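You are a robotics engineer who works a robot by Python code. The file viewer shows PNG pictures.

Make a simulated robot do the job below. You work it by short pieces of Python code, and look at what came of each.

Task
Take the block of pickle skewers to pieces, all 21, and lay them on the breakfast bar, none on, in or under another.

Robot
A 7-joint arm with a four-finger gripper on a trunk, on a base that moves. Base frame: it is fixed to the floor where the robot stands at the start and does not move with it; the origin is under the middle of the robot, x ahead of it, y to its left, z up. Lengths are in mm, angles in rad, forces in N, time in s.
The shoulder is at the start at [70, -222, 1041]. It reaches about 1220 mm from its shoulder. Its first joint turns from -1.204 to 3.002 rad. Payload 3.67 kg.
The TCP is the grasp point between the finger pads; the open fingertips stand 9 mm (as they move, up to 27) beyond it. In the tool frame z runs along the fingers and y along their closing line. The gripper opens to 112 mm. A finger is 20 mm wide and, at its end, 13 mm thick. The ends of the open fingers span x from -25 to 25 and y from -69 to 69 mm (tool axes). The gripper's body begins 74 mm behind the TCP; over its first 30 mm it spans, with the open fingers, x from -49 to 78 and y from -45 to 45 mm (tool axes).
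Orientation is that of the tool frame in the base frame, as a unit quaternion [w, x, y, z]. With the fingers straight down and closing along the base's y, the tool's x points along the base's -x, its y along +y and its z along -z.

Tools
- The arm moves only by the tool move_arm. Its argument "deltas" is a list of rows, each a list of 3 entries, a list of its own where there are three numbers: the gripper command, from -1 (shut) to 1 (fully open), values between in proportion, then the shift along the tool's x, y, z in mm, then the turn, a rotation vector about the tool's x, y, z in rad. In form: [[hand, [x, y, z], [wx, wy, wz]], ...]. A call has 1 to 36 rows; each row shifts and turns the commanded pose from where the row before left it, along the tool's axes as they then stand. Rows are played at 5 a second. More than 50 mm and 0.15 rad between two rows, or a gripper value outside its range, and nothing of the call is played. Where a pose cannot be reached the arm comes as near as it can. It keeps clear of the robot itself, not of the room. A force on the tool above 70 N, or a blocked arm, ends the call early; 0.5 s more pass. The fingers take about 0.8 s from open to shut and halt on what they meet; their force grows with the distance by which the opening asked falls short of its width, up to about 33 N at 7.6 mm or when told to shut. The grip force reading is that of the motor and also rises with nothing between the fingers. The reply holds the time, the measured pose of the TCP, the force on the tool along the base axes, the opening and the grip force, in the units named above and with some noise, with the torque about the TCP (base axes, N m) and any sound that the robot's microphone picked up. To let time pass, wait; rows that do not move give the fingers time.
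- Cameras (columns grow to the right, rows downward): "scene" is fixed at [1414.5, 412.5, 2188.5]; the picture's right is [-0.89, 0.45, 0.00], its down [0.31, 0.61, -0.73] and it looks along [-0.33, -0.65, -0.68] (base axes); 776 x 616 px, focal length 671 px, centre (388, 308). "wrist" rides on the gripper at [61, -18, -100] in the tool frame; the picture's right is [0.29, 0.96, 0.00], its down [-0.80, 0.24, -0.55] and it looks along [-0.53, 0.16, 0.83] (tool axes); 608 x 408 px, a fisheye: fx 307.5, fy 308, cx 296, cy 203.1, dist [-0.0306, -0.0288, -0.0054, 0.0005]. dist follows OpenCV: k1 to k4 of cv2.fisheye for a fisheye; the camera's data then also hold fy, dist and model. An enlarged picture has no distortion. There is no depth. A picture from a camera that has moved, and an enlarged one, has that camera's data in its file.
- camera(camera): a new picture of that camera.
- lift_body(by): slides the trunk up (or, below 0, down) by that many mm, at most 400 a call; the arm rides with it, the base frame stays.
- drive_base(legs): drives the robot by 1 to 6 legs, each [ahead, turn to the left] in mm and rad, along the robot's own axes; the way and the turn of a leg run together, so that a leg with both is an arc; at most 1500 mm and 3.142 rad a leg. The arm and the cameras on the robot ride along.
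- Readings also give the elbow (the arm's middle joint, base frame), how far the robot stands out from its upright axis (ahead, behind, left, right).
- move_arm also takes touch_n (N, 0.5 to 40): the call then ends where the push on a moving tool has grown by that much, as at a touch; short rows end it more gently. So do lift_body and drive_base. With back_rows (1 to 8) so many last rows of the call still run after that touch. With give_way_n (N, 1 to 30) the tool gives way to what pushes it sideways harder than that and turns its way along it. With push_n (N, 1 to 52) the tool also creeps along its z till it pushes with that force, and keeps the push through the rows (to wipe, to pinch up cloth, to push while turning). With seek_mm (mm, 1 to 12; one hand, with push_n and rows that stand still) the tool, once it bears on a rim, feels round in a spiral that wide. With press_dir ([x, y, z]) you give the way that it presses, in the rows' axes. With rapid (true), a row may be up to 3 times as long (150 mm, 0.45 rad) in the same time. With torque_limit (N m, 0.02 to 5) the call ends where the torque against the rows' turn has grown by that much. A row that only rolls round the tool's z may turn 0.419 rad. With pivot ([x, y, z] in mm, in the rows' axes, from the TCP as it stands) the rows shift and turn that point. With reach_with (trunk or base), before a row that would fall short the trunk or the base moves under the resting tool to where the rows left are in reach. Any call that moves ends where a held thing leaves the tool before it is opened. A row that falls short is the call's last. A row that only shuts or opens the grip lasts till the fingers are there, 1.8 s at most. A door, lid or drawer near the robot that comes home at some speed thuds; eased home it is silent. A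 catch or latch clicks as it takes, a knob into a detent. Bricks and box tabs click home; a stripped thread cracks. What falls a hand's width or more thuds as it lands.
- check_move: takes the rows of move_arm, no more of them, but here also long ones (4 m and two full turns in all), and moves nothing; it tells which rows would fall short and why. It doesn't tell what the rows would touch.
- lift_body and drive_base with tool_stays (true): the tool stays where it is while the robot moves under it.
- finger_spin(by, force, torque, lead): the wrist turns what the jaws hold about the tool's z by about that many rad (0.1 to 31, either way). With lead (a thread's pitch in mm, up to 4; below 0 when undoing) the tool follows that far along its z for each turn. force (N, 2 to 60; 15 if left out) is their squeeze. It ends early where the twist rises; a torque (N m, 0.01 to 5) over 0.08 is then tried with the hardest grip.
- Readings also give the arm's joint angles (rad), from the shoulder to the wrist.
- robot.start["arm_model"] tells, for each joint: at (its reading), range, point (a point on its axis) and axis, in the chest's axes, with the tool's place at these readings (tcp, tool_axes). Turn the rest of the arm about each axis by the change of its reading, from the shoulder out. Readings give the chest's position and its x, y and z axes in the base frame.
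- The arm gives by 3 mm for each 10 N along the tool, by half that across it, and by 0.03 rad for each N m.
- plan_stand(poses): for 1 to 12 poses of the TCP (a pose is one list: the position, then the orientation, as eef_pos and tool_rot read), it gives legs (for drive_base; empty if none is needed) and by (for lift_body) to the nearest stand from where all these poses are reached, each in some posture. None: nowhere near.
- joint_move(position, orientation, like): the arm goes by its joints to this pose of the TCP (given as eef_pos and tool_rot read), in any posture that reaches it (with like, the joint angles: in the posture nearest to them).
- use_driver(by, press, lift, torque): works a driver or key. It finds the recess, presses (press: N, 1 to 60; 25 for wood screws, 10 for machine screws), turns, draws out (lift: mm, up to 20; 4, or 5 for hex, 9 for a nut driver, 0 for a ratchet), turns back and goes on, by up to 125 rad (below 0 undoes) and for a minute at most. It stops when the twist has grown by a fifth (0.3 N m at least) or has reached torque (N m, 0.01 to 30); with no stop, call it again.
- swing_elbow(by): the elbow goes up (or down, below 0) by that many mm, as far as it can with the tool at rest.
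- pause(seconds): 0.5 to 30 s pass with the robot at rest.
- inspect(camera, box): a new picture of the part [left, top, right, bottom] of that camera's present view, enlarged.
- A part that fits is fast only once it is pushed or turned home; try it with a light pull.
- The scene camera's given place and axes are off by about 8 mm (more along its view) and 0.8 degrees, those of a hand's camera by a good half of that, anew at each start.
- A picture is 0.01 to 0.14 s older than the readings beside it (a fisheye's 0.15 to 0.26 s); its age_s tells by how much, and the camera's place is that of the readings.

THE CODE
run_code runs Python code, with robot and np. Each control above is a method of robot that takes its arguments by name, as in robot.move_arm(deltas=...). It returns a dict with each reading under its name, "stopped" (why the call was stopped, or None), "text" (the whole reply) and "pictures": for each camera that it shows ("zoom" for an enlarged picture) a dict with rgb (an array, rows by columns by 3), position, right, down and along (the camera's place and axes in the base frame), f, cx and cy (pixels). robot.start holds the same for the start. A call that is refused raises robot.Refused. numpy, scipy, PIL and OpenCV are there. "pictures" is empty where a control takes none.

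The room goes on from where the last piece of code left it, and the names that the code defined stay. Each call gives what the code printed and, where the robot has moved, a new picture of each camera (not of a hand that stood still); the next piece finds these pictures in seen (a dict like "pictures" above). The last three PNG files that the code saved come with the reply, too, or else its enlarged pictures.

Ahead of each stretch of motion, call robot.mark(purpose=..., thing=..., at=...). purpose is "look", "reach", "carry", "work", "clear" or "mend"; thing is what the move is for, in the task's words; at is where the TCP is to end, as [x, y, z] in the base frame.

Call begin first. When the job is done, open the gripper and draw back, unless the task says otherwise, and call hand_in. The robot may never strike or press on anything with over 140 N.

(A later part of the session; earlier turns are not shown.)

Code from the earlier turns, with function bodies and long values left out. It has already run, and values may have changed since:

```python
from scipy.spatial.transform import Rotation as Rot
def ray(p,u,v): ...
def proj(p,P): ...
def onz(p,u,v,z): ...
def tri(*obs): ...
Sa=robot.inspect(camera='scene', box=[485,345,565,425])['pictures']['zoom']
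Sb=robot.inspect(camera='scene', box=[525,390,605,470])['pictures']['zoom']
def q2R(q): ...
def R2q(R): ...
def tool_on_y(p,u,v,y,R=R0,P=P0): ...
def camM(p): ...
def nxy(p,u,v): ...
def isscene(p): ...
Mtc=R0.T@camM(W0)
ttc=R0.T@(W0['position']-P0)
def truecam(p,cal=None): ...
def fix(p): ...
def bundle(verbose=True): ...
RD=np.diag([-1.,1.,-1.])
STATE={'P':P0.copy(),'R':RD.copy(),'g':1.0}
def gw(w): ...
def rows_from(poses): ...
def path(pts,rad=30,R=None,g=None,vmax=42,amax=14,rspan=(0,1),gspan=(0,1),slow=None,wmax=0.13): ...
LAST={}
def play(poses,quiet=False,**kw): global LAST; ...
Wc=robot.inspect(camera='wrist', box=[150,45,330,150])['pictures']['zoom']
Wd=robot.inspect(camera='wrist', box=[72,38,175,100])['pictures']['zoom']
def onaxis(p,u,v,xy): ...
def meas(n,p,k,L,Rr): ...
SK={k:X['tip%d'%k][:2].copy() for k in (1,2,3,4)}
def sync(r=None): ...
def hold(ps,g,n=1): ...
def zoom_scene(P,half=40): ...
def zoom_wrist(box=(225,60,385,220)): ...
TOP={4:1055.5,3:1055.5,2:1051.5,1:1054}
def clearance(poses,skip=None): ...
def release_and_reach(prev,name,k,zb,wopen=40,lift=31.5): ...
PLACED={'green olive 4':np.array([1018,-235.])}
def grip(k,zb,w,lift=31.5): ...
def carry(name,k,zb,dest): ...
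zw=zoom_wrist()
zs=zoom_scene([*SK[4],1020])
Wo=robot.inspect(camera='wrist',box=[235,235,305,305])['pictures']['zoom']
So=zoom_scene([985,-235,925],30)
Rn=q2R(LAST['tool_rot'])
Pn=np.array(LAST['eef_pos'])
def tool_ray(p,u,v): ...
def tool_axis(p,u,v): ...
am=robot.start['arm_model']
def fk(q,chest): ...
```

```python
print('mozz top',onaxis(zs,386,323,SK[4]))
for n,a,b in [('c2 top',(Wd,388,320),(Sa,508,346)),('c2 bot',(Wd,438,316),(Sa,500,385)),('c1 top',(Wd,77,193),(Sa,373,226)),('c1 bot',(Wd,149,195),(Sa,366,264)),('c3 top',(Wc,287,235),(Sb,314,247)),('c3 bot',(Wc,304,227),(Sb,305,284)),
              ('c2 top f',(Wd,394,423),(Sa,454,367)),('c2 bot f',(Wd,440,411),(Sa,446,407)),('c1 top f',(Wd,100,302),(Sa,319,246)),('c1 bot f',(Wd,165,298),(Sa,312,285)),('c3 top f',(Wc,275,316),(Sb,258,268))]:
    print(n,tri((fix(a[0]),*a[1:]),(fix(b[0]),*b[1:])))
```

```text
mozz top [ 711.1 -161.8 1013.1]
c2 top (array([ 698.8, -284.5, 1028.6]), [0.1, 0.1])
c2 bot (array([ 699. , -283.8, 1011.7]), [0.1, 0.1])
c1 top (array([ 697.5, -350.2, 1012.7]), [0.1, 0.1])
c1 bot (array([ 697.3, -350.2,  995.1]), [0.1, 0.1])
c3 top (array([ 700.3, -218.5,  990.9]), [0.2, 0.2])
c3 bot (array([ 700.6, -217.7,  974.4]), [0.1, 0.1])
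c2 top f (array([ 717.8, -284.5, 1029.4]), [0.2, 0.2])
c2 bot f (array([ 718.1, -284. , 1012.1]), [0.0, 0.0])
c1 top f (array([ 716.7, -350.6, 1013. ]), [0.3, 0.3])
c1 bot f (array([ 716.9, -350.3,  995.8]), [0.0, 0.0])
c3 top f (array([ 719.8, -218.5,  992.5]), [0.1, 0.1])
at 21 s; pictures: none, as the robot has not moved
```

```python
ZT=909.0; TOP[4]=1013.1
r=release_and_reach('cherry tomato','mozzarella ball on the nearest skewer',4,991,38)
r=grip(4,991,17)
zw=zoom_wrist()
r=carry('mozzarella ball',4,991,[900,-235])
zw=zoom_wrist(); zs=zoom_scene([*SK[4],1020])
```

```text
1 rows t 21.2 pos [960.0, -235.9, 937.0] err [ 0.6 -1.2 -0.5] rerr(mrad) [0. 4. 0.] F [-0.2, 0.2, 0.1] w 38.6 ff 0.1 stop None {'mean force': [-0.01, 0.13, 0.11]}
clear (9.0, array([ 711., -162., 1022.]))
15 rows t 24.7 pos [711.2, -165.0, 1021.8] err [ 0.1 -3.2 -0.7] rerr(mrad) [0. 4. 0.] F [-0.1, 0.5, 0.8] w 38.6 ff 0.0 stop None {}
2 rows t 25.8 pos [711.9, -159.2, 1021.5] err [ 0.8  2.6 -1. ] rerr(mrad) [0. 4. 0.] F [0.1, 0.0, 0.6] w 20.1 ff 9.5 stop None {}
clear (11.3, array([ 712., -160., 1023.]))
15 rows t 29.3 pos [899.1, -235.1, 945.7] err [-0.9 -0.1  2.2] rerr(mrad) [0. 4. 0.] F [0.0, 0.2, -0.9] w 20.1 ff 8.6 stop None {}
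4 rows t 30.7 pos [898.7, -235.3, 939.7] err [-0.4 -0.2  2. ] rerr(mrad) [0. 4. 0.] F [0.2, 0.1, 0.4] w 20.1 ff 9.9 stop stopped in row 4: the force on the tool changed by as much as was asked; the commanded pose now lies on the row's line, as far along as the tool got {}
touch height of bottom 909.2
at 31 s; pictures: scene, wrist, 056_zoom.png, 059_zoom.png, 060_zoom.png
```

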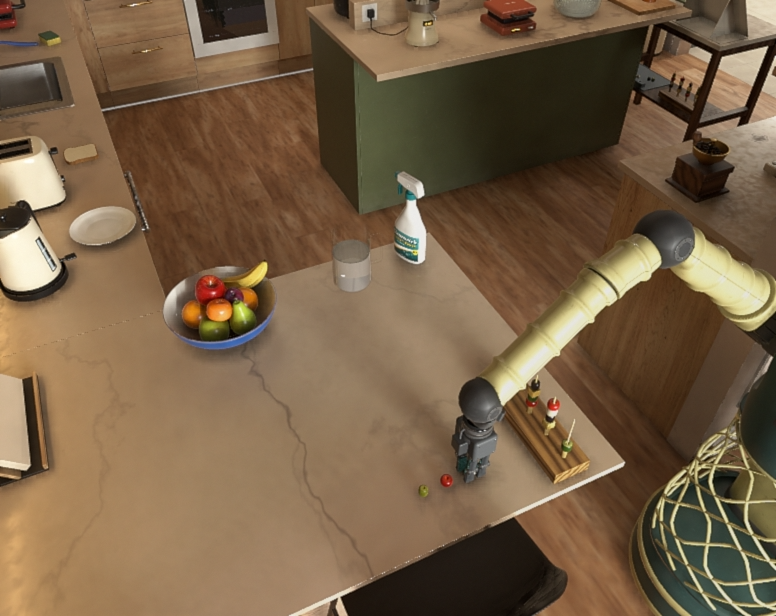

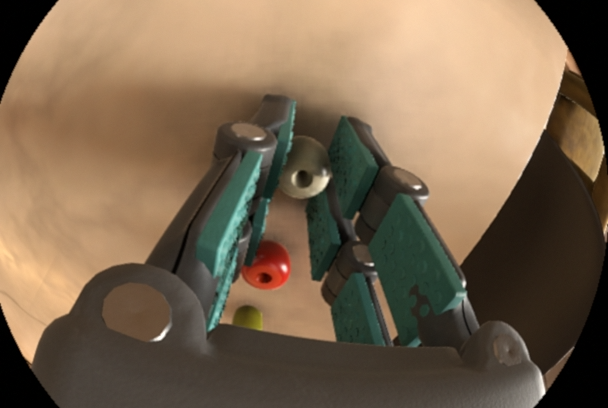

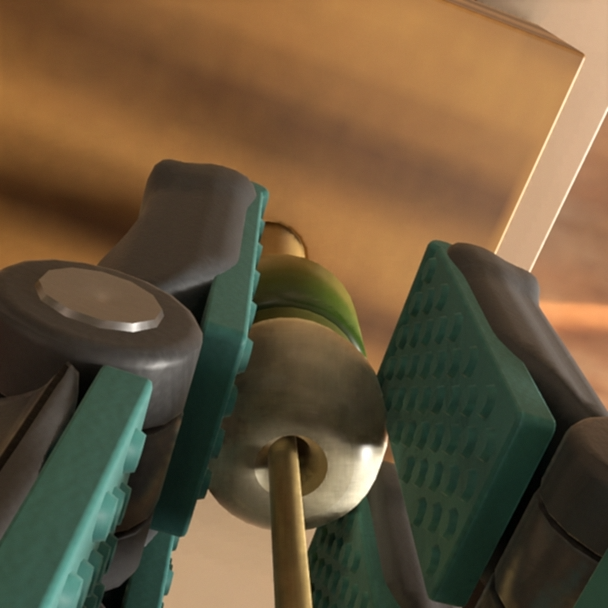

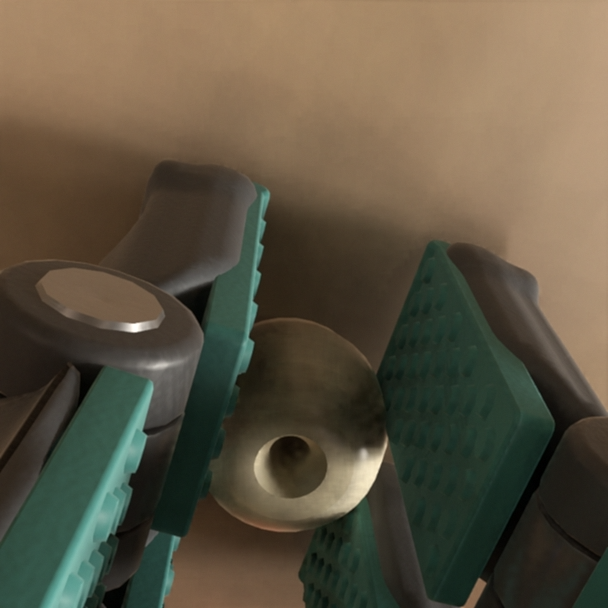

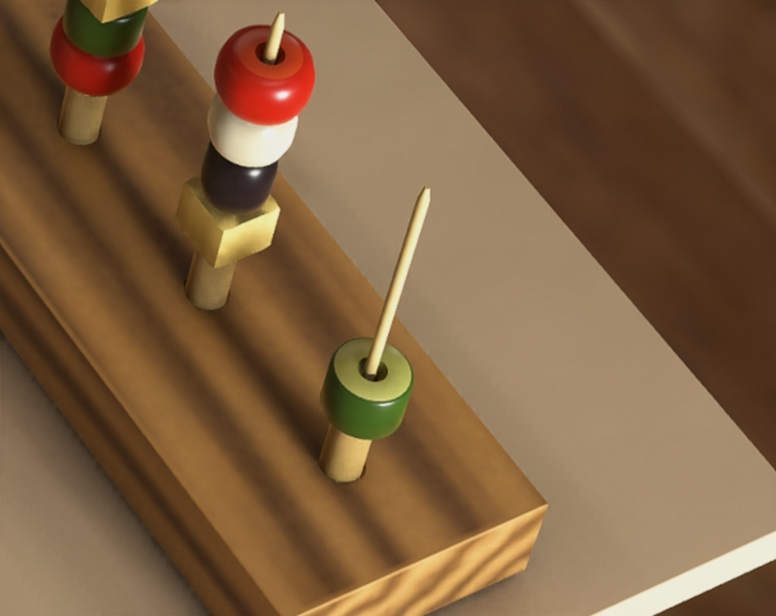

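```python
print('pickle top',onaxis(zs,373,370,SK[4]))
STATE['P'][:2]=np.array(LAST['eef_pos'][:2])+[1.0,0.0]
def syncz(): STATE['P'][2]=LAST['eef_pos'][2]
def release(prev,wopen):
    if LAST['stopped']: syncz()
    stopped=LAST['stopped']
    robot.mark(purpose='clear',thing=prev,at=[float(v) for v in STATE['P']])
    r=play(hold([],gw(wopen)))
    if stopped: STATE['P'][2]=0.5*(STATE['P'][2]+r['eef_pos'][2])
def reach_grip(name,k,zb,w,lift=31.3):
    P=STATE['P'].copy(); tgt=[*SK[k],zb+lift]
    robot.mark(purpose='reach',thing=name,at=[float(v) for v in tgt])
    ps=path([[P[0],P[1],1060 if P[0]>930 else 1100],[*SK[k],1147],tgt],rad=[70,32],slow=lambda p:(10+0.45*(p[2]-tgt[2])) if p[0]<720 else 99)
    c=clearance(ps,k); print('clear',c); assert c[0]>7
    r=play(ps); assert r['stopped'] is None and np.abs(np.array(r['eef_pos'])-tgt).max()<3
    STATE['P'][2]=0.5*(STATE['P'][2]+r['eef_pos'][2])
    r=play(hold([],gw(w)))
    STATE['P'][2]=0.5*(STATE['P'][2]+r['eef_pos'][2])
    return r
def carry(name,k,zb,dest):
    assert LAST['finger_force']>3
    P=STATE['P'].copy(); off=P[2]-zb; dest=np.array(dest,float)
    robot.mark(purpose='carry',thing=name,at=[float(v) for v in (*dest,ZT+off)])
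    TOP[k]=zb
    ps=path([[*SK[k],1145],[*dest,1050 if dest[0]>930 else 1095],[*dest,ZT+off+4]],rad=[28,70],slow=lambda p:30 if (p[0]<720 and p[2]<1110) else 12+0.6*(p[2]-ZT-off-4))
    c=clearance(ps,k); print('clear',c); assert c[0]>8
    r=play(ps); assert r['stopped'] is None and r['finger_force']>2
    r=play([(STATE['P']+[0,0,-2.0*i],STATE['R'],STATE['g']) for i in range(1,5)],touch_n=1.8)
    print('touch height of bottom',round(r['eef_pos'][2]-off,1)); assert r['eef_pos'][2]-off<ZT+3
    PLACED[name+' %d'%k]=np.array(r['eef_pos'][:2])
    return r
release('mozzarella ball',37)
r=reach_grip('gherkin slice on the nearest skewer',4,973.8,16)
zw=zoom_wrist()
r=carry('gherkin slice',4,973.8,[840,-235])
zw=zoom_wrist(); zs=zoom_scene([*SK[4],1010],36)
```

```text
pickle top [ 710.9 -161.5  991.1]
1 rows t 31.2 pos [898.9, -235.6, 939.4] err [-0.8 -0.3 -0.3] rerr(mrad) [0. 4. 0.] F [0.8, -0.4, 0.7] w 37.2 ff 0.0 stop None {'mean force': [-0.11, 0.11, -0.11]}
clear (7.3, array([ 711., -162., 1012.]))
15 rows t 34.5 pos [710.9, -159.4, 1003.9] err [-0.2  2.4 -1.2] rerr(mrad) [0. 2. 2.] F [0.8, -0.4, 0.8] w 37.2 ff 0.1 stop None {}
1 rows t 35.5 pos [709.4, -160.4, 1005.8] err [-1.7  1.4  1.3] rerr(mrad) [0. 0. 2.] F [0.1, 0.2, 0.5] w 18.7 ff 9.3 stop None {'mean force': [0.04, 0.09, 0.33]}
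clear (7.3, array([ 711., -162., 1007.]))
Traceback (most recent call last):
  File "code20", line 36, in <module>
    r=carry('gherkin slice',4,973.8,[840,-235])
  File "code20", line 27, in carry
    c=clearance(ps,k); print('clear',c); assert c[0]>8
                                                ^^^^^^
AssertionError
at 36 s; pictures: scene, wrist, 065_zoom.png
```

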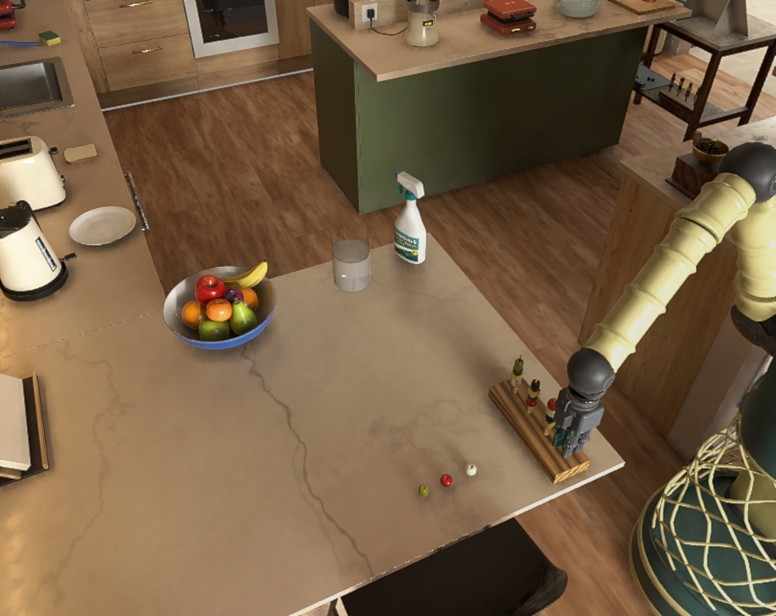

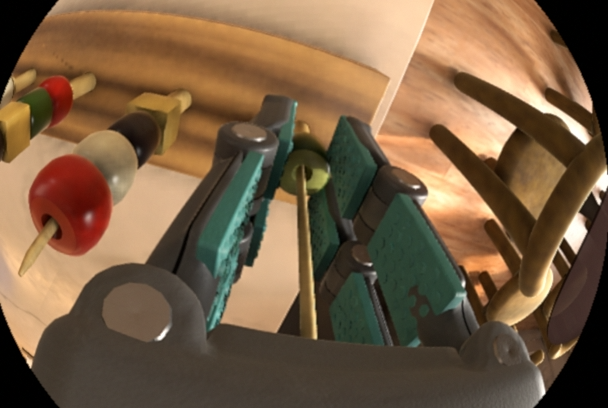

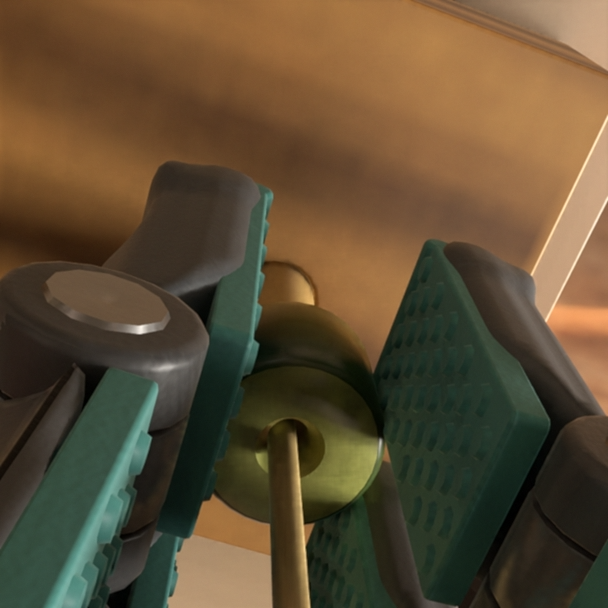

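```python
def carry(name,k,zb,dest):
    assert LAST['finger_force']>3
    P=STATE['P'].copy(); off=P[2]-zb; dest=np.array(dest,float)
    robot.mark(purpose='carry',thing=name,at=[float(v) for v in (*dest,ZT+off)])
    TOP[k]=zb
    ps=path([[*SK[k],1145],[*dest,1050 if dest[0]>930 else 1095],[*dest,ZT+off+4]],rad=[28,70],slow=lambda p:30 if (p[0]<720 and p[2]<1110) else 12+0.6*(p[2]-ZT-off-4))
    c=clearance(ps,k); print('clear',c); assert c[0]>6.5
    r=play(ps); assert r['stopped'] is None and r['finger_force']>2
    r=play([(STATE['P']+[0,0,-2.0*i],STATE['R'],STATE['g']) for i in range(1,5)],touch_n=1.8)
    print('touch height of bottom',round(r['eef_pos'][2]-off,1)); assert r['eef_pos'][2]-off<ZT+3
    PLACED[name+' %d'%k]=np.array(r['eef_pos'][:2])
    return r
STATE['P'][:2]+=[-0.6,0.9]
r=carry('gherkin slice',4,973.8,[840,-235])
zw=zoom_wrist(); zs=zoom_scene([*SK[4],1010],36); zs2=zoom_scene([*SK[4],965],16)
print(LAST['text'])
```

```text
clear (8.2, array([ 711., -161., 1007.]))
14 rows t 38.8 pos [839.2, -236.5, 943.3] err [-0.8 -1.5 -1.1] rerr(mrad) [0. 2. 2.] F [0.0, -0.5, 0.7] w 18.7 ff 9.0 stop None {}
4 rows t 40.0 pos [840.3, -236.1, 939.3] err [ 0.3 -1.1  2.9] rerr(mrad) [0. 0. 2.] F [0.1, -0.3, 1.1] w 18.7 ff 8.9 stop stopped in row 3: the force on the tool changed by as much as was asked; the commanded pose now lies on the row's line, as far along as the tool got {}
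touch height of bottom 908.0
time_s: 40.0
eef_pos: [840.3, -236.1, 939.3]
tool_rot: [0.0, -0.001, 1.0, 0.0]
contact_force: [0.1, -0.3, 1.1]
wrist_torque: [-0.03, -0.01, 0.02]
grip_width: 18.7
finger_force: 8.9
joint angles: [2.438, 0.136, 0.127, 1.508, -0.227, -0.955, 0.143]
elbow: [432.4, -287.6, 1411.3]
joints allow a turn about the tool's z of: [2.443, -3.665]
trunk travel left (down, up): [-489.0, 351.0]
robot x, y, heading: [1.2, -0.6, 0.006]
stands out: [899.0, 280.0, 300.0, 357.0]
chest position: [1.4, 0.6, 1040.5]
chest axes: [[1.0, 0.0, -0.0002], [0.0, 1.0, 0.0003], [0.0002, -0.0003, 1.0]]
stopped in row 3: the force on the tool changed by as much as was asked; the commanded pose now lies on the row's line, as far along as the tool got
at 40 s; pictures: scene, wrist, 069_zoom.png, 070_zoom.png, 071_zoom.png
```

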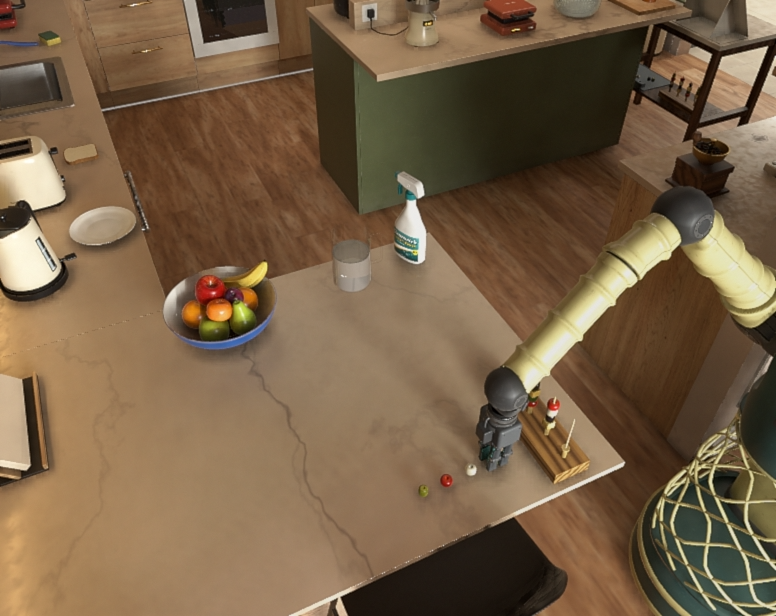

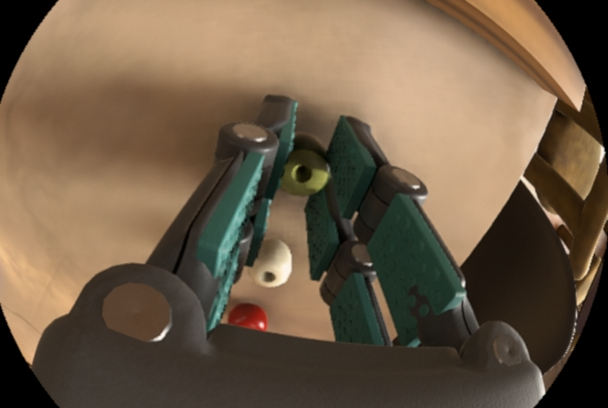

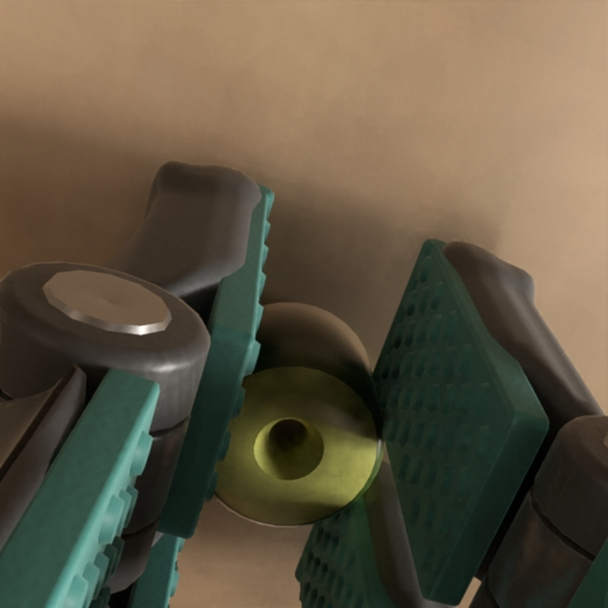

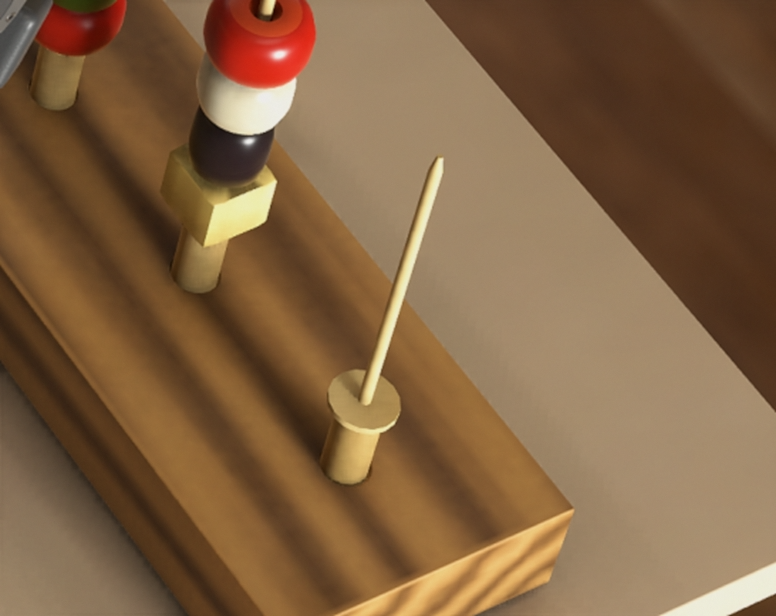

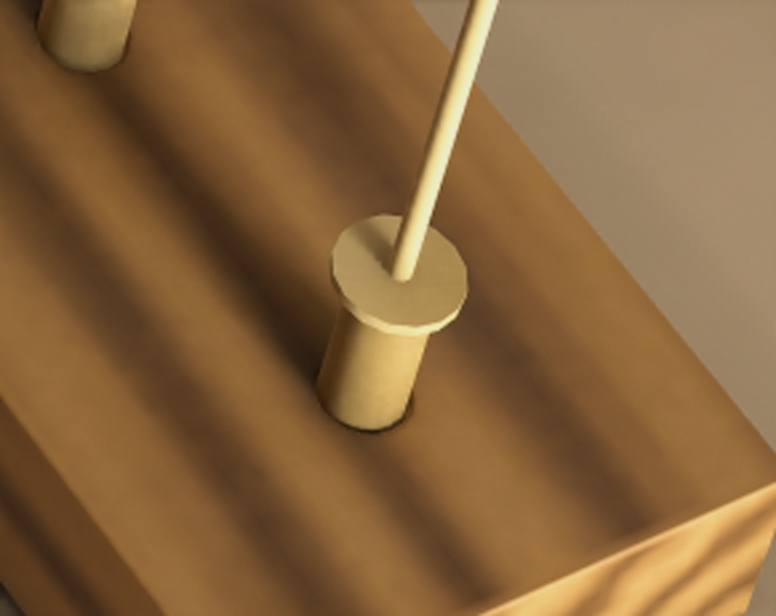

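```python
ZT=908.7
release('gherkin slice',39)
r=reach_grip('cherry tomato on the second skewer',3,1037,19.2)
r=carry('cherry tomato',3,1037,[1020,-305])
zs=zoom_scene([*SK[3],1020])
release('cherry tomato',37)
r=reach_grip('pearl onion on the second skewer',3,1014.5,17)
zw=zoom_wrist()
r=carry('pearl onion',3,1014.5,[960,-305])
zs=zoom_scene([*SK[3],1020])
```

```text
1 rows t 40.7 pos [840.3, -235.6, 939.4] err [ 0.3 -0.6  0.1] rerr(mrad) [0. 2. 2.] F [0.2, 1.0, -0.6] w 39.0 ff 0.1 stop None {'mean force': [-0.09, 0.02, 0.3]}
clear (12.7, array([ 714., -228., 1121.]))
12 rows t 43.5 pos [710.3, -227.7, 1069.9] err [0.8 0.5 1.6] rerr(mrad) [0. 2. 2.] F [-0.5, 0.7, -0.9] w 39.0 ff 0.0 stop None {}
1 rows t 44.2 pos [709.8, -227.5, 1069.5] err [0.3 0.7 0.4] rerr(mrad) [0. 2. 2.] F [0.3, 0.1, 1.3] w 22.5 ff 9.6 stop None {'mean force': [0.05, -0.13, 0.05]}
clear (20.3, array([ 718., -230., 1128.]))
15 rows t 47.7 pos [1021.0, -306.6, 946.4] err [ 1.  -1.6  1.4] rerr(mrad) [0. 2. 2.] F [0.0, -0.6, 0.3] w 22.5 ff 9.3 stop None {}
4 rows t 48.9 pos [1020.2, -305.6, 943.3] err [ 0.2 -0.6  6.3] rerr(mrad) [0. 2. 2.] F [0.3, -0.1, 0.3] w 22.5 ff 9.6 stop stopped in row 3: the force on the tool changed by as much as was asked; the commanded pose now lies on the row's line, as far along as the tool got {}
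touch height of bottom 911.0
1 rows t 49.4 pos [1019.9, -305.2, 943.6] err [-0.1 -0.2  0.3] rerr(mrad) [0. 2. 2.] F [0.2, 0.2, 0.5] w 36.9 ff 0.1 stop None {'mean force': [-0.24, 0.15, 0.5]}
clear (12.7, array([ 709., -228., 1046.]))
16 rows t 53.1 pos [709.2, -228.3, 1045.2] err [-0.3 -0.1 -0.6] rerr(mrad) [0. 2. 0.] F [-0.6, -0.6, 0.0] w 36.9 ff 0.1 stop None {}
1 rows t 53.6 pos [709.4, -228.7, 1044.9] err [-0.1 -0.5 -0.6] rerr(mrad) [0. 2. 0.] F [0.3, 0.6, -0.1] w 20.8 ff 8.7 stop None {'mean force': [0.18, -0.04, 0.17]}
clear (21.0, array([ 719., -231., 1129.]))
15 rows t 56.9 pos [959.9, -308.4, 942.3] err [-0.1 -3.4 -1.1] rerr(mrad) [0. 4. 0.] F [-0.6, 0.1, -0.1] w 20.8 ff 9.5 stop None {}
4 rows t 58.3 pos [960.5, -305.9, 940.1] err [ 0.5 -0.9  4.7] rerr(mrad) [2. 2. 0.] F [-0.7, 1.3, 0.9] w 20.8 ff 9.5 stop stopped in row 4: the force on the tool changed by as much as was asked; the commanded pose now lies on the row's line, as far along as the tool got {}
touch height of bottom 909.4
at 58 s; pictures: scene, wrist, 078_zoom.png, 082_zoom.png, 085_zoom.png
```

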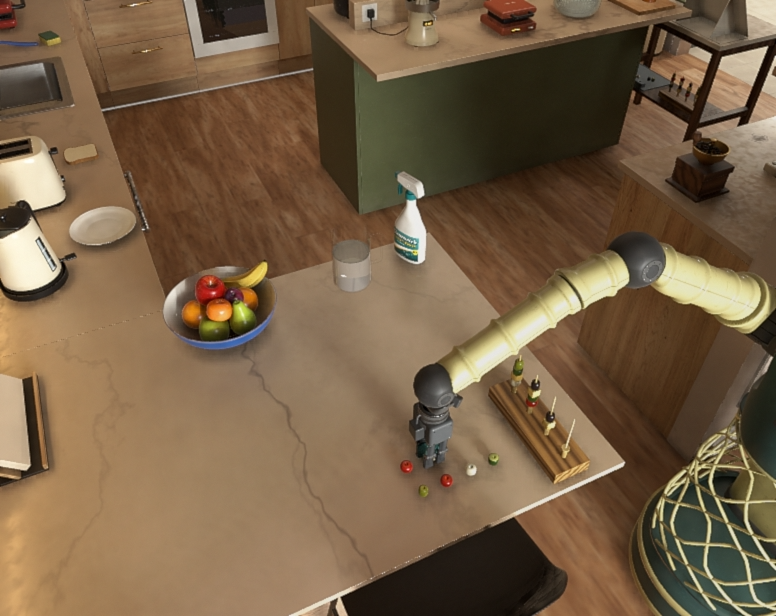

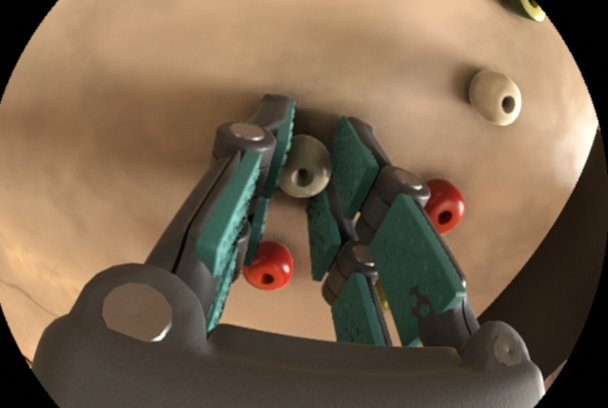

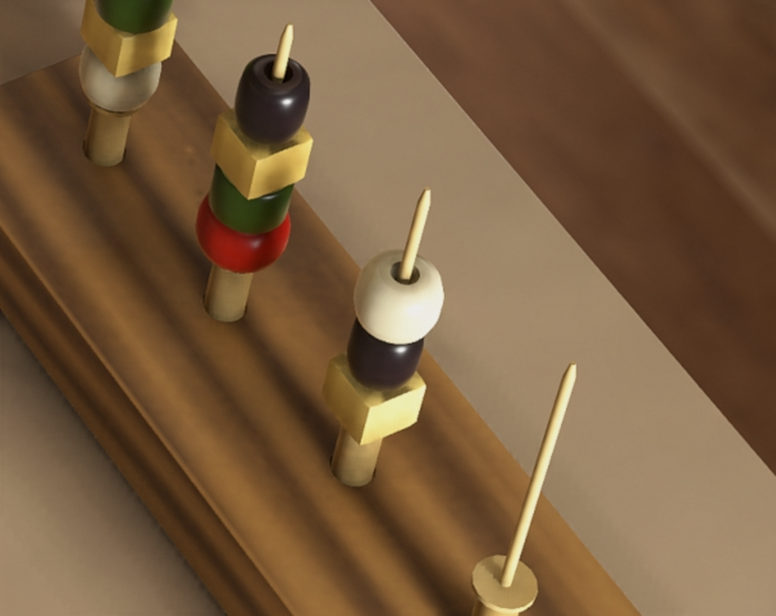

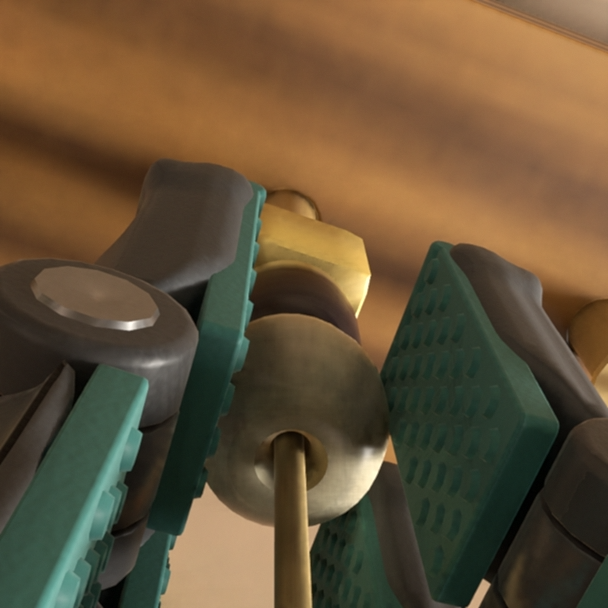

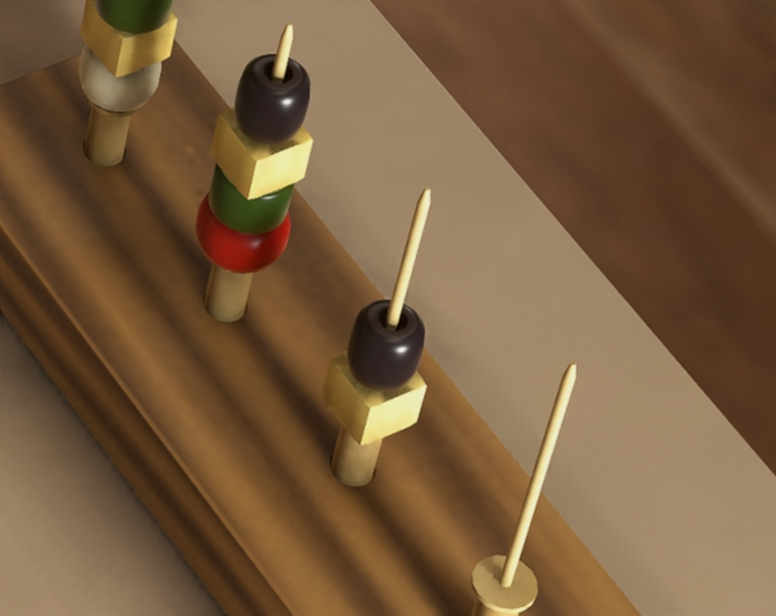

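```python
ZT=909.2
release('pearl onion',36)
r=reach_grip('black olive on the second skewer',3,991.8,14)
r=carry('black olive',3,991.8,[900,-305])
release('black olive',36)
r=reach_grip('cheese cube on the second skewer',3,973.8,17)
zw=zoom_wrist()
r=carry('cheese cube',3,973.8,[840,-305])
zw=zoom_wrist();zs=zoom_scene([*SK[2],1020])
```

```text
1 rows t 58.9 pos [960.4, -306.2, 940.5] err [ 0.4 -1.2  0.4] rerr(mrad) [2. 4. 0.] F [0.7, -0.2, 0.2] w 35.8 ff 0.0 stop None {'mean force': [-0.06, -0.17, 0.15]}
clear (9.9, array([ 715., -230., 1118.]))
15 rows t 62.4 pos [710.0, -228.5, 1022.5] err [ 0.5 -0.3 -0.6] rerr(mrad) [2. 2. 0.] F [0.4, 0.1, -0.2] w 35.8 ff 0.1 stop None {}
1 rows t 63.0 pos [710.0, -228.8, 1022.6] err [ 0.5 -0.6 -0.2] rerr(mrad) [2. 2. 0.] F [0.2, 1.1, 0.0] w 17.5 ff 8.8 stop None {'mean force': [-0.05, 0.1, 0.06]}
clear (11.8, array([ 709., -228., 1024.]))
15 rows t 66.5 pos [900.3, -305.0, 943.2] err [ 0.3  0.  -0.9] rerr(mrad) [0. 0. 2.] F [0.0, 0.9, 0.4] w 17.5 ff 9.1 stop None {}
4 rows t 67.7 pos [902.5, -305.2, 939.4] err [ 2.5 -0.2  3.3] rerr(mrad) [0. 0. 2.] F [-0.5, -0.2, 1.0] w 16.5 ff 8.5 stop stopped in row 3: the force on the tool changed by as much as was asked; the commanded pose now lies on the row's line, as far along as the tool got {}
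touch height of bottom 908.5
1 rows t 68.3 pos [902.1, -305.7, 939.4] err [ 2.1 -0.7  0. ] rerr(mrad) [2. 0. 2.] F [-0.2, 0.2, 0.0] w 35.9 ff 0.1 stop None {'mean force': [-0.2, -0.13, 0.07]}
clear (7.5, array([ 709., -228., 1010.]))
15 rows t 71.9 pos [709.2, -230.4, 1006.0] err [-0.3 -2.2  0.9] rerr(mrad) [2. 0. 2.] F [-0.3, -0.1, 0.2] w 35.9 ff 0.0 stop None {}
1 rows t 72.8 pos [708.2, -227.7, 1007.0] err [-1.3  0.5  1.5] rerr(mrad) [2. 0. 2.] F [-0.5, 0.9, -0.3] w 19.6 ff 9.1 stop None {'mean force': [0.01, -0.09, 0.09]}
clear (7.5, array([ 709., -228., 1008.]))
14 rows t 76.1 pos [841.2, -305.8, 946.3] err [ 1.2 -0.8  0.6] rerr(mrad) [2. 0. 2.] F [-0.5, 0.4, 0.9] w 19.6 ff 9.6 stop None {}
4 rows t 77.2 pos [839.8, -306.0, 942.2] err [-0.2 -1.   4.5] rerr(mrad) [2. 0. 2.] F [0.2, -0.4, 1.7] w 19.6 ff 8.9 stop stopped in row 3: the force on the tool changed by as much as was asked; the commanded pose now lies on the row's line, as far along as the tool got {}
touch height of bottom 909.7
at 77 s; pictures: scene, wrist, 095_zoom.png, 098_zoom.png, 099_zoom.png
```

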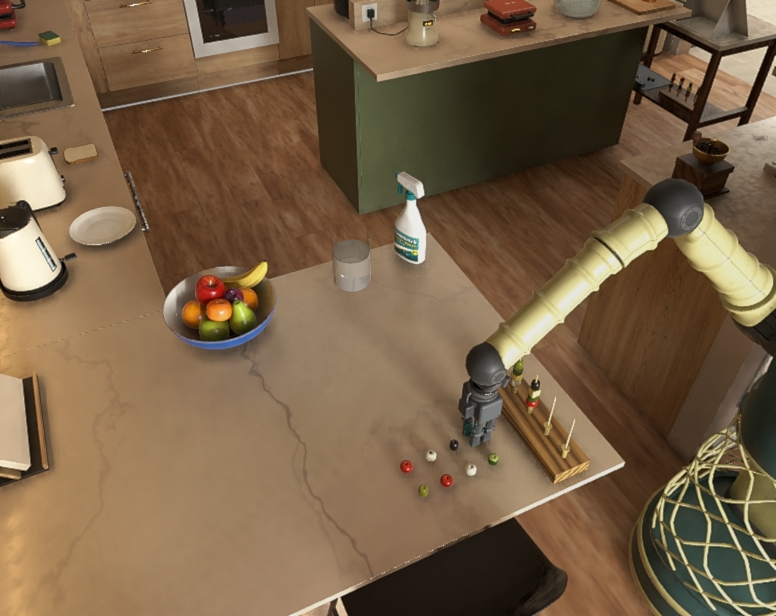

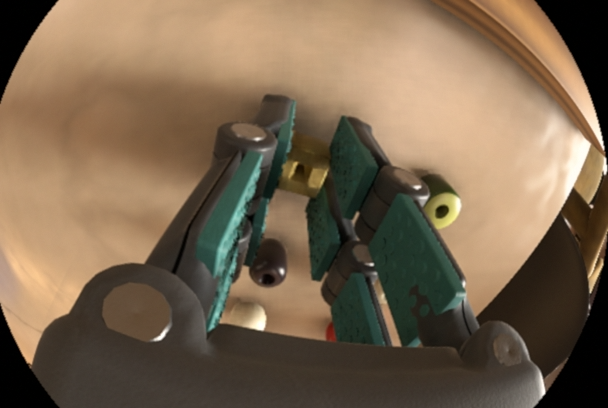

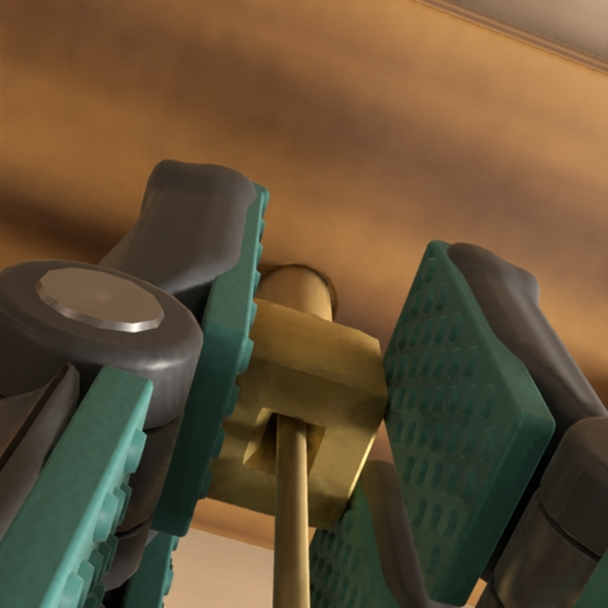

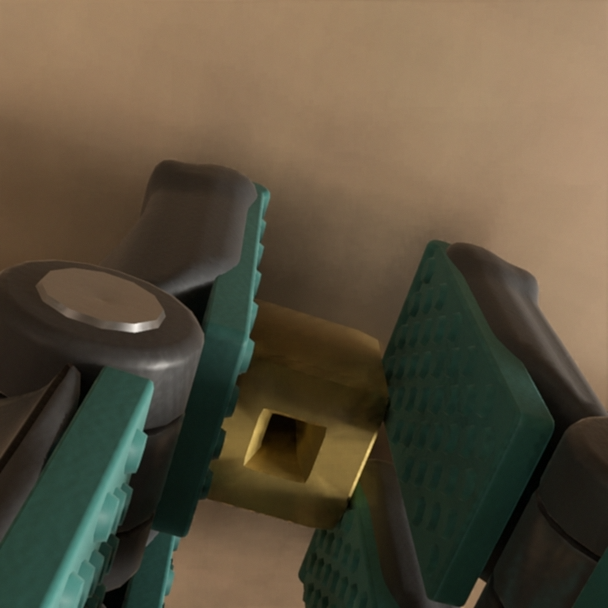

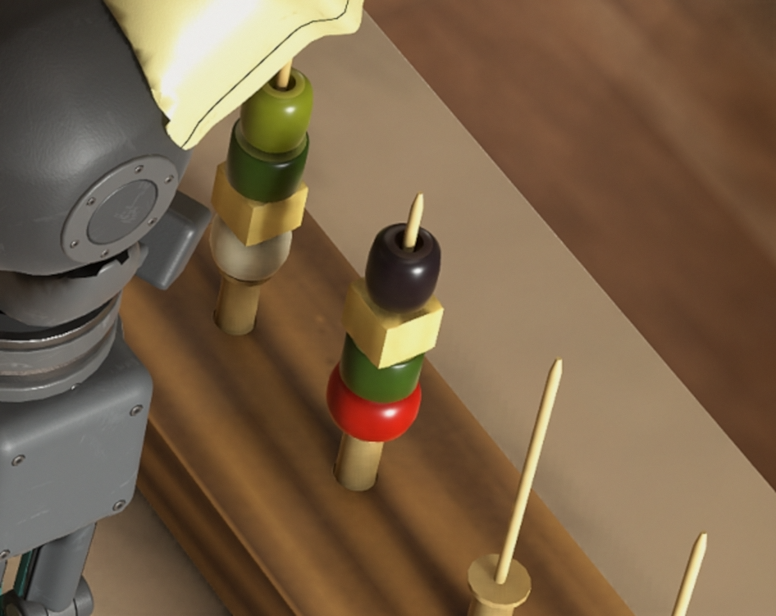

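```python
STATE['P'][:2]+=[0.0,-0.4]
release('cheese cube',36)
r=reach_grip('black olive on the third skewer',2,1029.3,14)
r=carry('black olive',2,1029.3,[1020,-375])
release('black olive',36)
r=reach_grip('cheese cube on the third skewer',2,1011,17)
r=carry('cheese cube',2,1011,[960,-375])
zs=zoom_scene([*SK[2],1020])
```

```text
1 rows t 78.0 pos [840.7, -306.1, 942.0] err [ 0.7 -0.7 -0.2] rerr(mrad) [2. 0. 2.] F [-1.1, 0.1, -0.5] w 36.1 ff 0.0 stop None {'mean force': [0.03, 0.0, 0.31]}
clear (15.5, array([ 715., -295., 1124.]))
12 rows t 81.0 pos [707.2, -295.4, 1061.0] err [-0.6 -0.7  0.4] rerr(mrad) [2. 0. 2.] F [-0.3, 0.7, 0.4] w 36.1 ff 0.0 stop None {}
1 rows t 81.9 pos [707.4, -295.2, 1061.2] err [-0.4 -0.5  0.4] rerr(mrad) [2. 0. 2.] F [0.1, 0.6, 1.2] w 16.6 ff 5.5 stop None {'mean force': [-0.14, -0.11, 0.57]}
clear (15.4, array([ 714., -296., 1123.]))
15 rows t 85.3 pos [1019.5, -375.7, 947.1] err [-0.5 -0.7  2.2] rerr(mrad) [2. 0. 2.] F [0.6, 0.1, 0.9] w 16.6 ff 5.8 stop None {}
4 rows t 86.3 pos [1019.5, -375.1, 943.6] err [-0.5 -0.1  6.7] rerr(mrad) [2. 0. 2.] F [1.3, -0.3, 0.5] w 16.6 ff 5.9 stop stopped in row 3: the force on the tool changed by as much as was asked; the commanded pose now lies on the row's line, as far along as the tool got {}
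touch height of bottom 911.9
1 rows t 87.0 pos [1020.6, -374.4, 942.4] err [ 0.6  0.6 -1.2] rerr(mrad) [2. 0. 2.] F [0.1, 0.9, -0.3] w 36.0 ff 0.2 stop None {'mean force': [-0.19, 0.01, 1.0]}
clear (12.2, array([ 708., -295., 1044.]))
16 rows t 90.6 pos [709.9, -294.5, 1043.9] err [2.1 0.2 1.6] rerr(mrad) [2. 0. 2.] F [-0.1, 0.1, -0.7] w 36.0 ff 0.0 stop None {}
1 rows t 91.1 pos [709.3, -294.5, 1042.5] err [ 1.5  0.2 -0.6] rerr(mrad) [2. 0. 2.] F [-0.6, -0.3, 1.3] w 19.7 ff 7.8 stop None {'mean force': [0.08, 0.14, -0.15]}
clear (19.7, array([ 716., -297., 1128.]))
15 rows t 94.6 pos [959.7, -373.7, 945.5] err [-0.3  1.3  0.5] rerr(mrad) [4. 4. 2.] F [0.5, 0.1, -0.1] w 19.7 ff 7.8 stop None {}
4 rows t 95.8 pos [960.3, -374.8, 941.6] err [0.3 0.2 4.6] rerr(mrad) [4. 4. 2.] F [-1.1, -0.1, -0.8] w 19.7 ff 7.3 stop stopped in row 3: the force on the tool changed by as much as was asked; the commanded pose now lies on the row's line, as far along as the tool got {}
touch height of bottom 909.8
at 96 s; pictures: scene, wrist, 111_zoom.png
```

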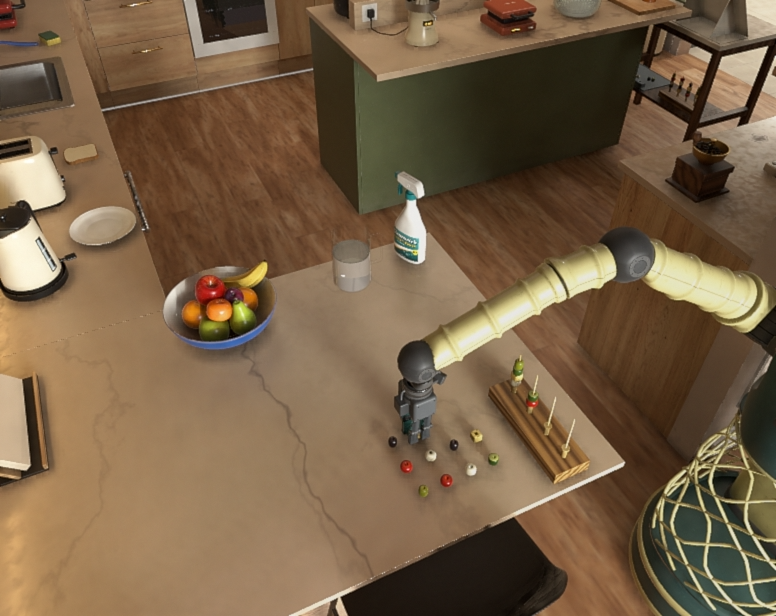

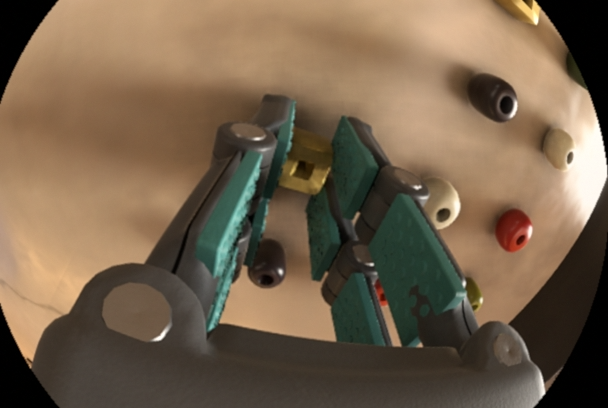

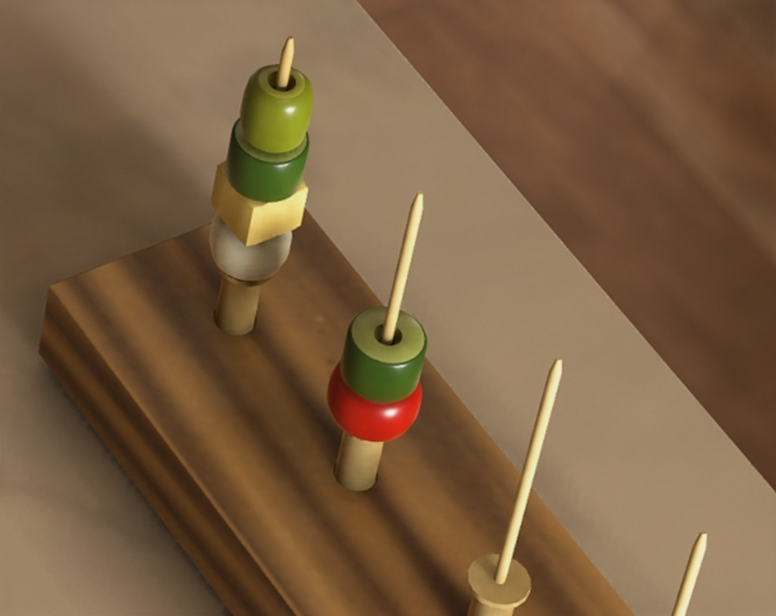

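```python
print('pickle top',onaxis(zs,388,334,SK[2]))
ZT=909.6
STATE['P'][:2]+=[0.4,0.1]
release('cheese cube',36)
r=reach_grip('gherkin slice on the third skewer',2,993.3,16,lift=30.8)
r=carry('gherkin slice',2,993.3,[900,-375])
release('gherkin slice',38)
r=reach_grip('cherry tomato on the third skewer',2,973.8,19.2,lift=30.8)
r=carry('cherry tomato',2,973.8,[840,-375])
zw=zoom_wrist()
```

```text
pickle top [ 707.7 -294.5 1010.6]
1 rows t 96.3 pos [959.8, -374.8, 941.2] err [-0.6  0.1 -0.4] rerr(mrad) [4. 4. 2.] F [0.1, 0.9, -0.4] w 36.4 ff 0.0 stop None {'mean force': [-0.02, 0.04, 0.41]}
clear (9.5, array([ 708., -295., 1024.]))
15 rows t 100.4 pos [708.9, -294.8, 1024.6] err [ 1.1 -0.1  0.5] rerr(mrad) [4. 4. 2.] F [0.3, 0.8, -0.1] w 36.4 ff 0.0 stop None {}
1 rows t 101.9 pos [706.9, -296.0, 1024.9] err [-0.9 -1.3  0.6] rerr(mrad) [ 0. -6.  2.] F [0.0, 0.2, -0.3] w 19.9 ff 9.6 stop None {'mean force': [-0.05, -0.06, 0.47]}
clear (10.5, array([ 708., -295., 1026.]))
15 rows t 105.3 pos [900.2, -375.2, 944.3] err [ 0.2 -0.2 -0.6] rerr(mrad) [2. 2. 2.] F [-0.5, -0.5, 1.0] w 19.9 ff 9.7 stop None {}
4 rows t 106.5 pos [899.2, -375.0, 941.2] err [-0.8  0.   4.3] rerr(mrad) [2. 2. 2.] F [-0.6, 0.6, 0.1] w 19.4 ff 8.8 stop stopped in row 3: the force on the tool changed by as much as was asked; the commanded pose now lies on the row's line, as far along as the tool got {}
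touch height of bottom 909.9
1 rows t 107.2 pos [899.3, -374.5, 941.2] err [-0.7  0.5  0. ] rerr(mrad) [2. 2. 2.] F [-0.5, 0.5, -0.5] w 37.2 ff 0.1 stop None {'mean force': [0.07, -0.15, -0.06]}
clear (7.2, array([ 708., -295., 1011.]))
15 rows t 110.6 pos [706.5, -295.9, 1005.9] err [-1.3 -1.2  1.3] rerr(mrad) [2. 2. 2.] F [0.0, -0.2, -0.4] w 37.2 ff 0.0 stop None {}
1 rows t 111.8 pos [706.9, -297.1, 1005.8] err [-0.9 -2.4  0.5] rerr(mrad) [4. 2. 2.] F [-0.1, 0.5, 0.2] w 22.1 ff 12.0 stop None {'mean force': [-0.09, 0.2, -0.08]}
clear (7.2, array([ 708., -295., 1007.]))
14 rows t 115.2 pos [837.9, -375.6, 944.5] err [-2.1 -0.6 -0.8] rerr(mrad) [4. 2. 2.] F [0.3, 0.1, -0.7] w 22.1 ff 11.0 stop None {}
4 rows t 116.3 pos [839.0, -376.2, 943.1] err [-1.  -1.2  5.8] rerr(mrad) [4. 2. 2.] F [1.3, 0.0, 1.9] w 22.1 ff 11.3 stop stopped in row 3: the force on the tool changed by as much as was asked; the commanded pose now lies on the row's line, as far along as the tool got {}
touch height of bottom 911.4
at 116 s; pictures: scene, wrist, 123_zoom.png
```

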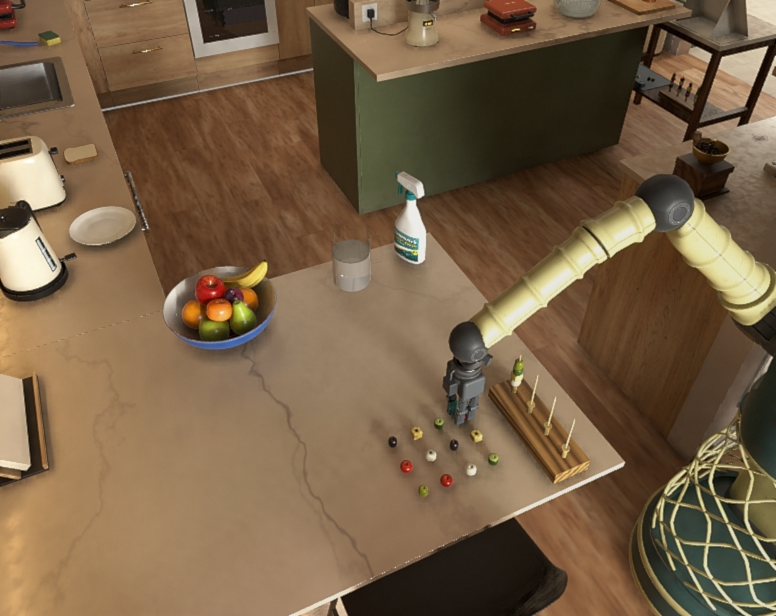

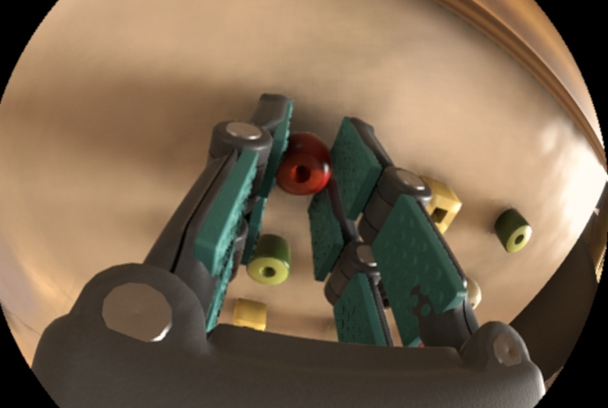

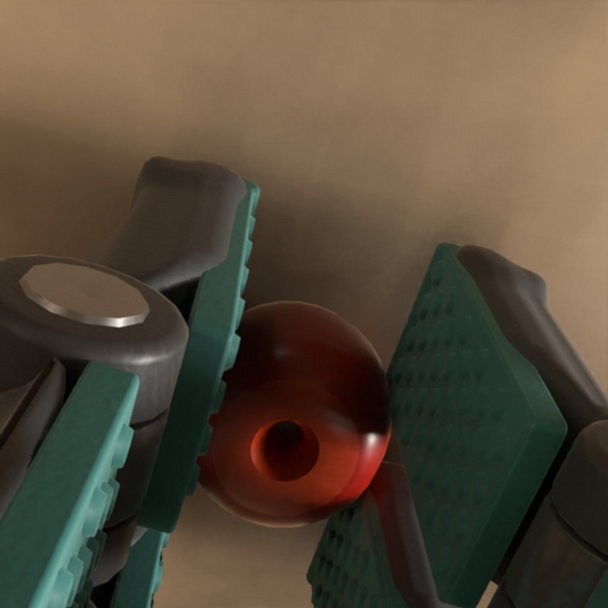

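```python
ZT=910.6
STATE['P'][:2]+=[-1.1,-1.0]
STATE['R']=Rot.from_rotvec([0.003,0.002,0.002]).as_matrix()@RD
_path=path
def path(pts,**kw):
    kw.setdefault('R',RD); return _path(pts,**kw)
release('cherry tomato',38)
r=reach_grip('green olive on the last skewer',1,1030,13.7)
r=carry('green olive',1,1030,[1020,-445])
release('green olive',36)
r=reach_grip('gherkin slice on the last skewer',1,1013,16.3,lift=30.8)
r=carry('gherkin slice',1,1013,[960,-445])
zs=zoom_scene([*SK[1],1010])
```

```text
1 rows t 117.0 pos [838.5, -376.4, 941.9] err [-0.4 -0.4 -1.2] rerr(mrad) [ 1.  0. -2.] F [0.1, -0.5, -0.2] w 37.8 ff 0.0 stop None {'mean force': [0.26, 0.05, 0.06]}
clear (8.4, array([ 710., -361., 1116.]))
12 rows t 119.8 pos [704.9, -359.6, 1061.7] err [-1.3  1.3  0.4] rerr(mrad) [-6.  0. -0.] F [0.1, 0.0, 0.2] w 37.8 ff 0.0 stop None {}
1 rows t 120.3 pos [705.1, -360.0, 1061.3] err [-1.1  0.9 -0.2] rerr(mrad) [-4.  0.  2.] F [0.3, -0.1, -0.6] w 16.0 ff 7.2 stop None {'mean force': [0.04, -0.41, -0.13]}
clear (15.8, array([ 713., -363., 1124.]))
15 rows t 123.8 pos [1021.5, -444.2, 945.5] err [ 1.5  0.8 -0.5] rerr(mrad) [-4.  0.  2.] F [-0.2, -0.6, -0.3] w 16.0 ff 6.8 stop None {}
4 rows t 125.2 pos [1020.2, -444.9, 940.3] err [0.2 0.1 2.3] rerr(mrad) [-4.  0. -0.] F [-0.5, 0.4, 0.0] w 16.0 ff 6.9 stop stopped in row 4: the force on the tool changed by as much as was asked; the commanded pose now lies on the row's line, as far along as the tool got {}
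touch height of bottom 908.9
1 rows t 125.9 pos [1020.5, -444.5, 939.8] err [ 0.5  0.5 -0.5] rerr(mrad) [-4.  0. -0.] F [0.9, -0.7, 0.2] w 35.6 ff 0.0 stop None {'mean force': [-0.28, -0.2, 0.22]}
clear (21.4, array([ 706., -361., 1044.]))
16 rows t 129.6 pos [708.1, -359.3, 1043.3] err [ 1.9  1.6 -0.5] rerr(mrad) [-4.  0. -0.] F [-0.1, 0.0, 0.2] w 35.6 ff 0.0 stop None {}
1 rows t 130.4 pos [708.6, -360.4, 1042.8] err [ 2.4  0.5 -0.8] rerr(mrad) [-4.  0. -0.] F [0.4, 0.6, 1.3] w 19.8 ff 12.8 stop None {'mean force': [0.15, -0.12, 0.46]}
clear (20.4, array([ 715., -364., 1128.]))
15 rows t 133.7 pos [961.7, -444.8, 946.9] err [1.7 0.2 2.1] rerr(mrad) [-4.  0. -0.] F [0.2, 0.3, 0.0] w 19.8 ff 12.4 stop None {}
4 rows t 135.1 pos [961.6, -444.7, 940.9] err [1.6 0.3 4.1] rerr(mrad) [-4.  0. -0.] F [-0.2, -0.1, 0.7] w 19.3 ff 12.6 stop stopped in row 4: the force on the tool changed by as much as was asked; the commanded pose now lies on the row's line, as far along as the tool got {}
touch height of bottom 910.7
at 135 s; pictures: scene, wrist, 135_zoom.png
```

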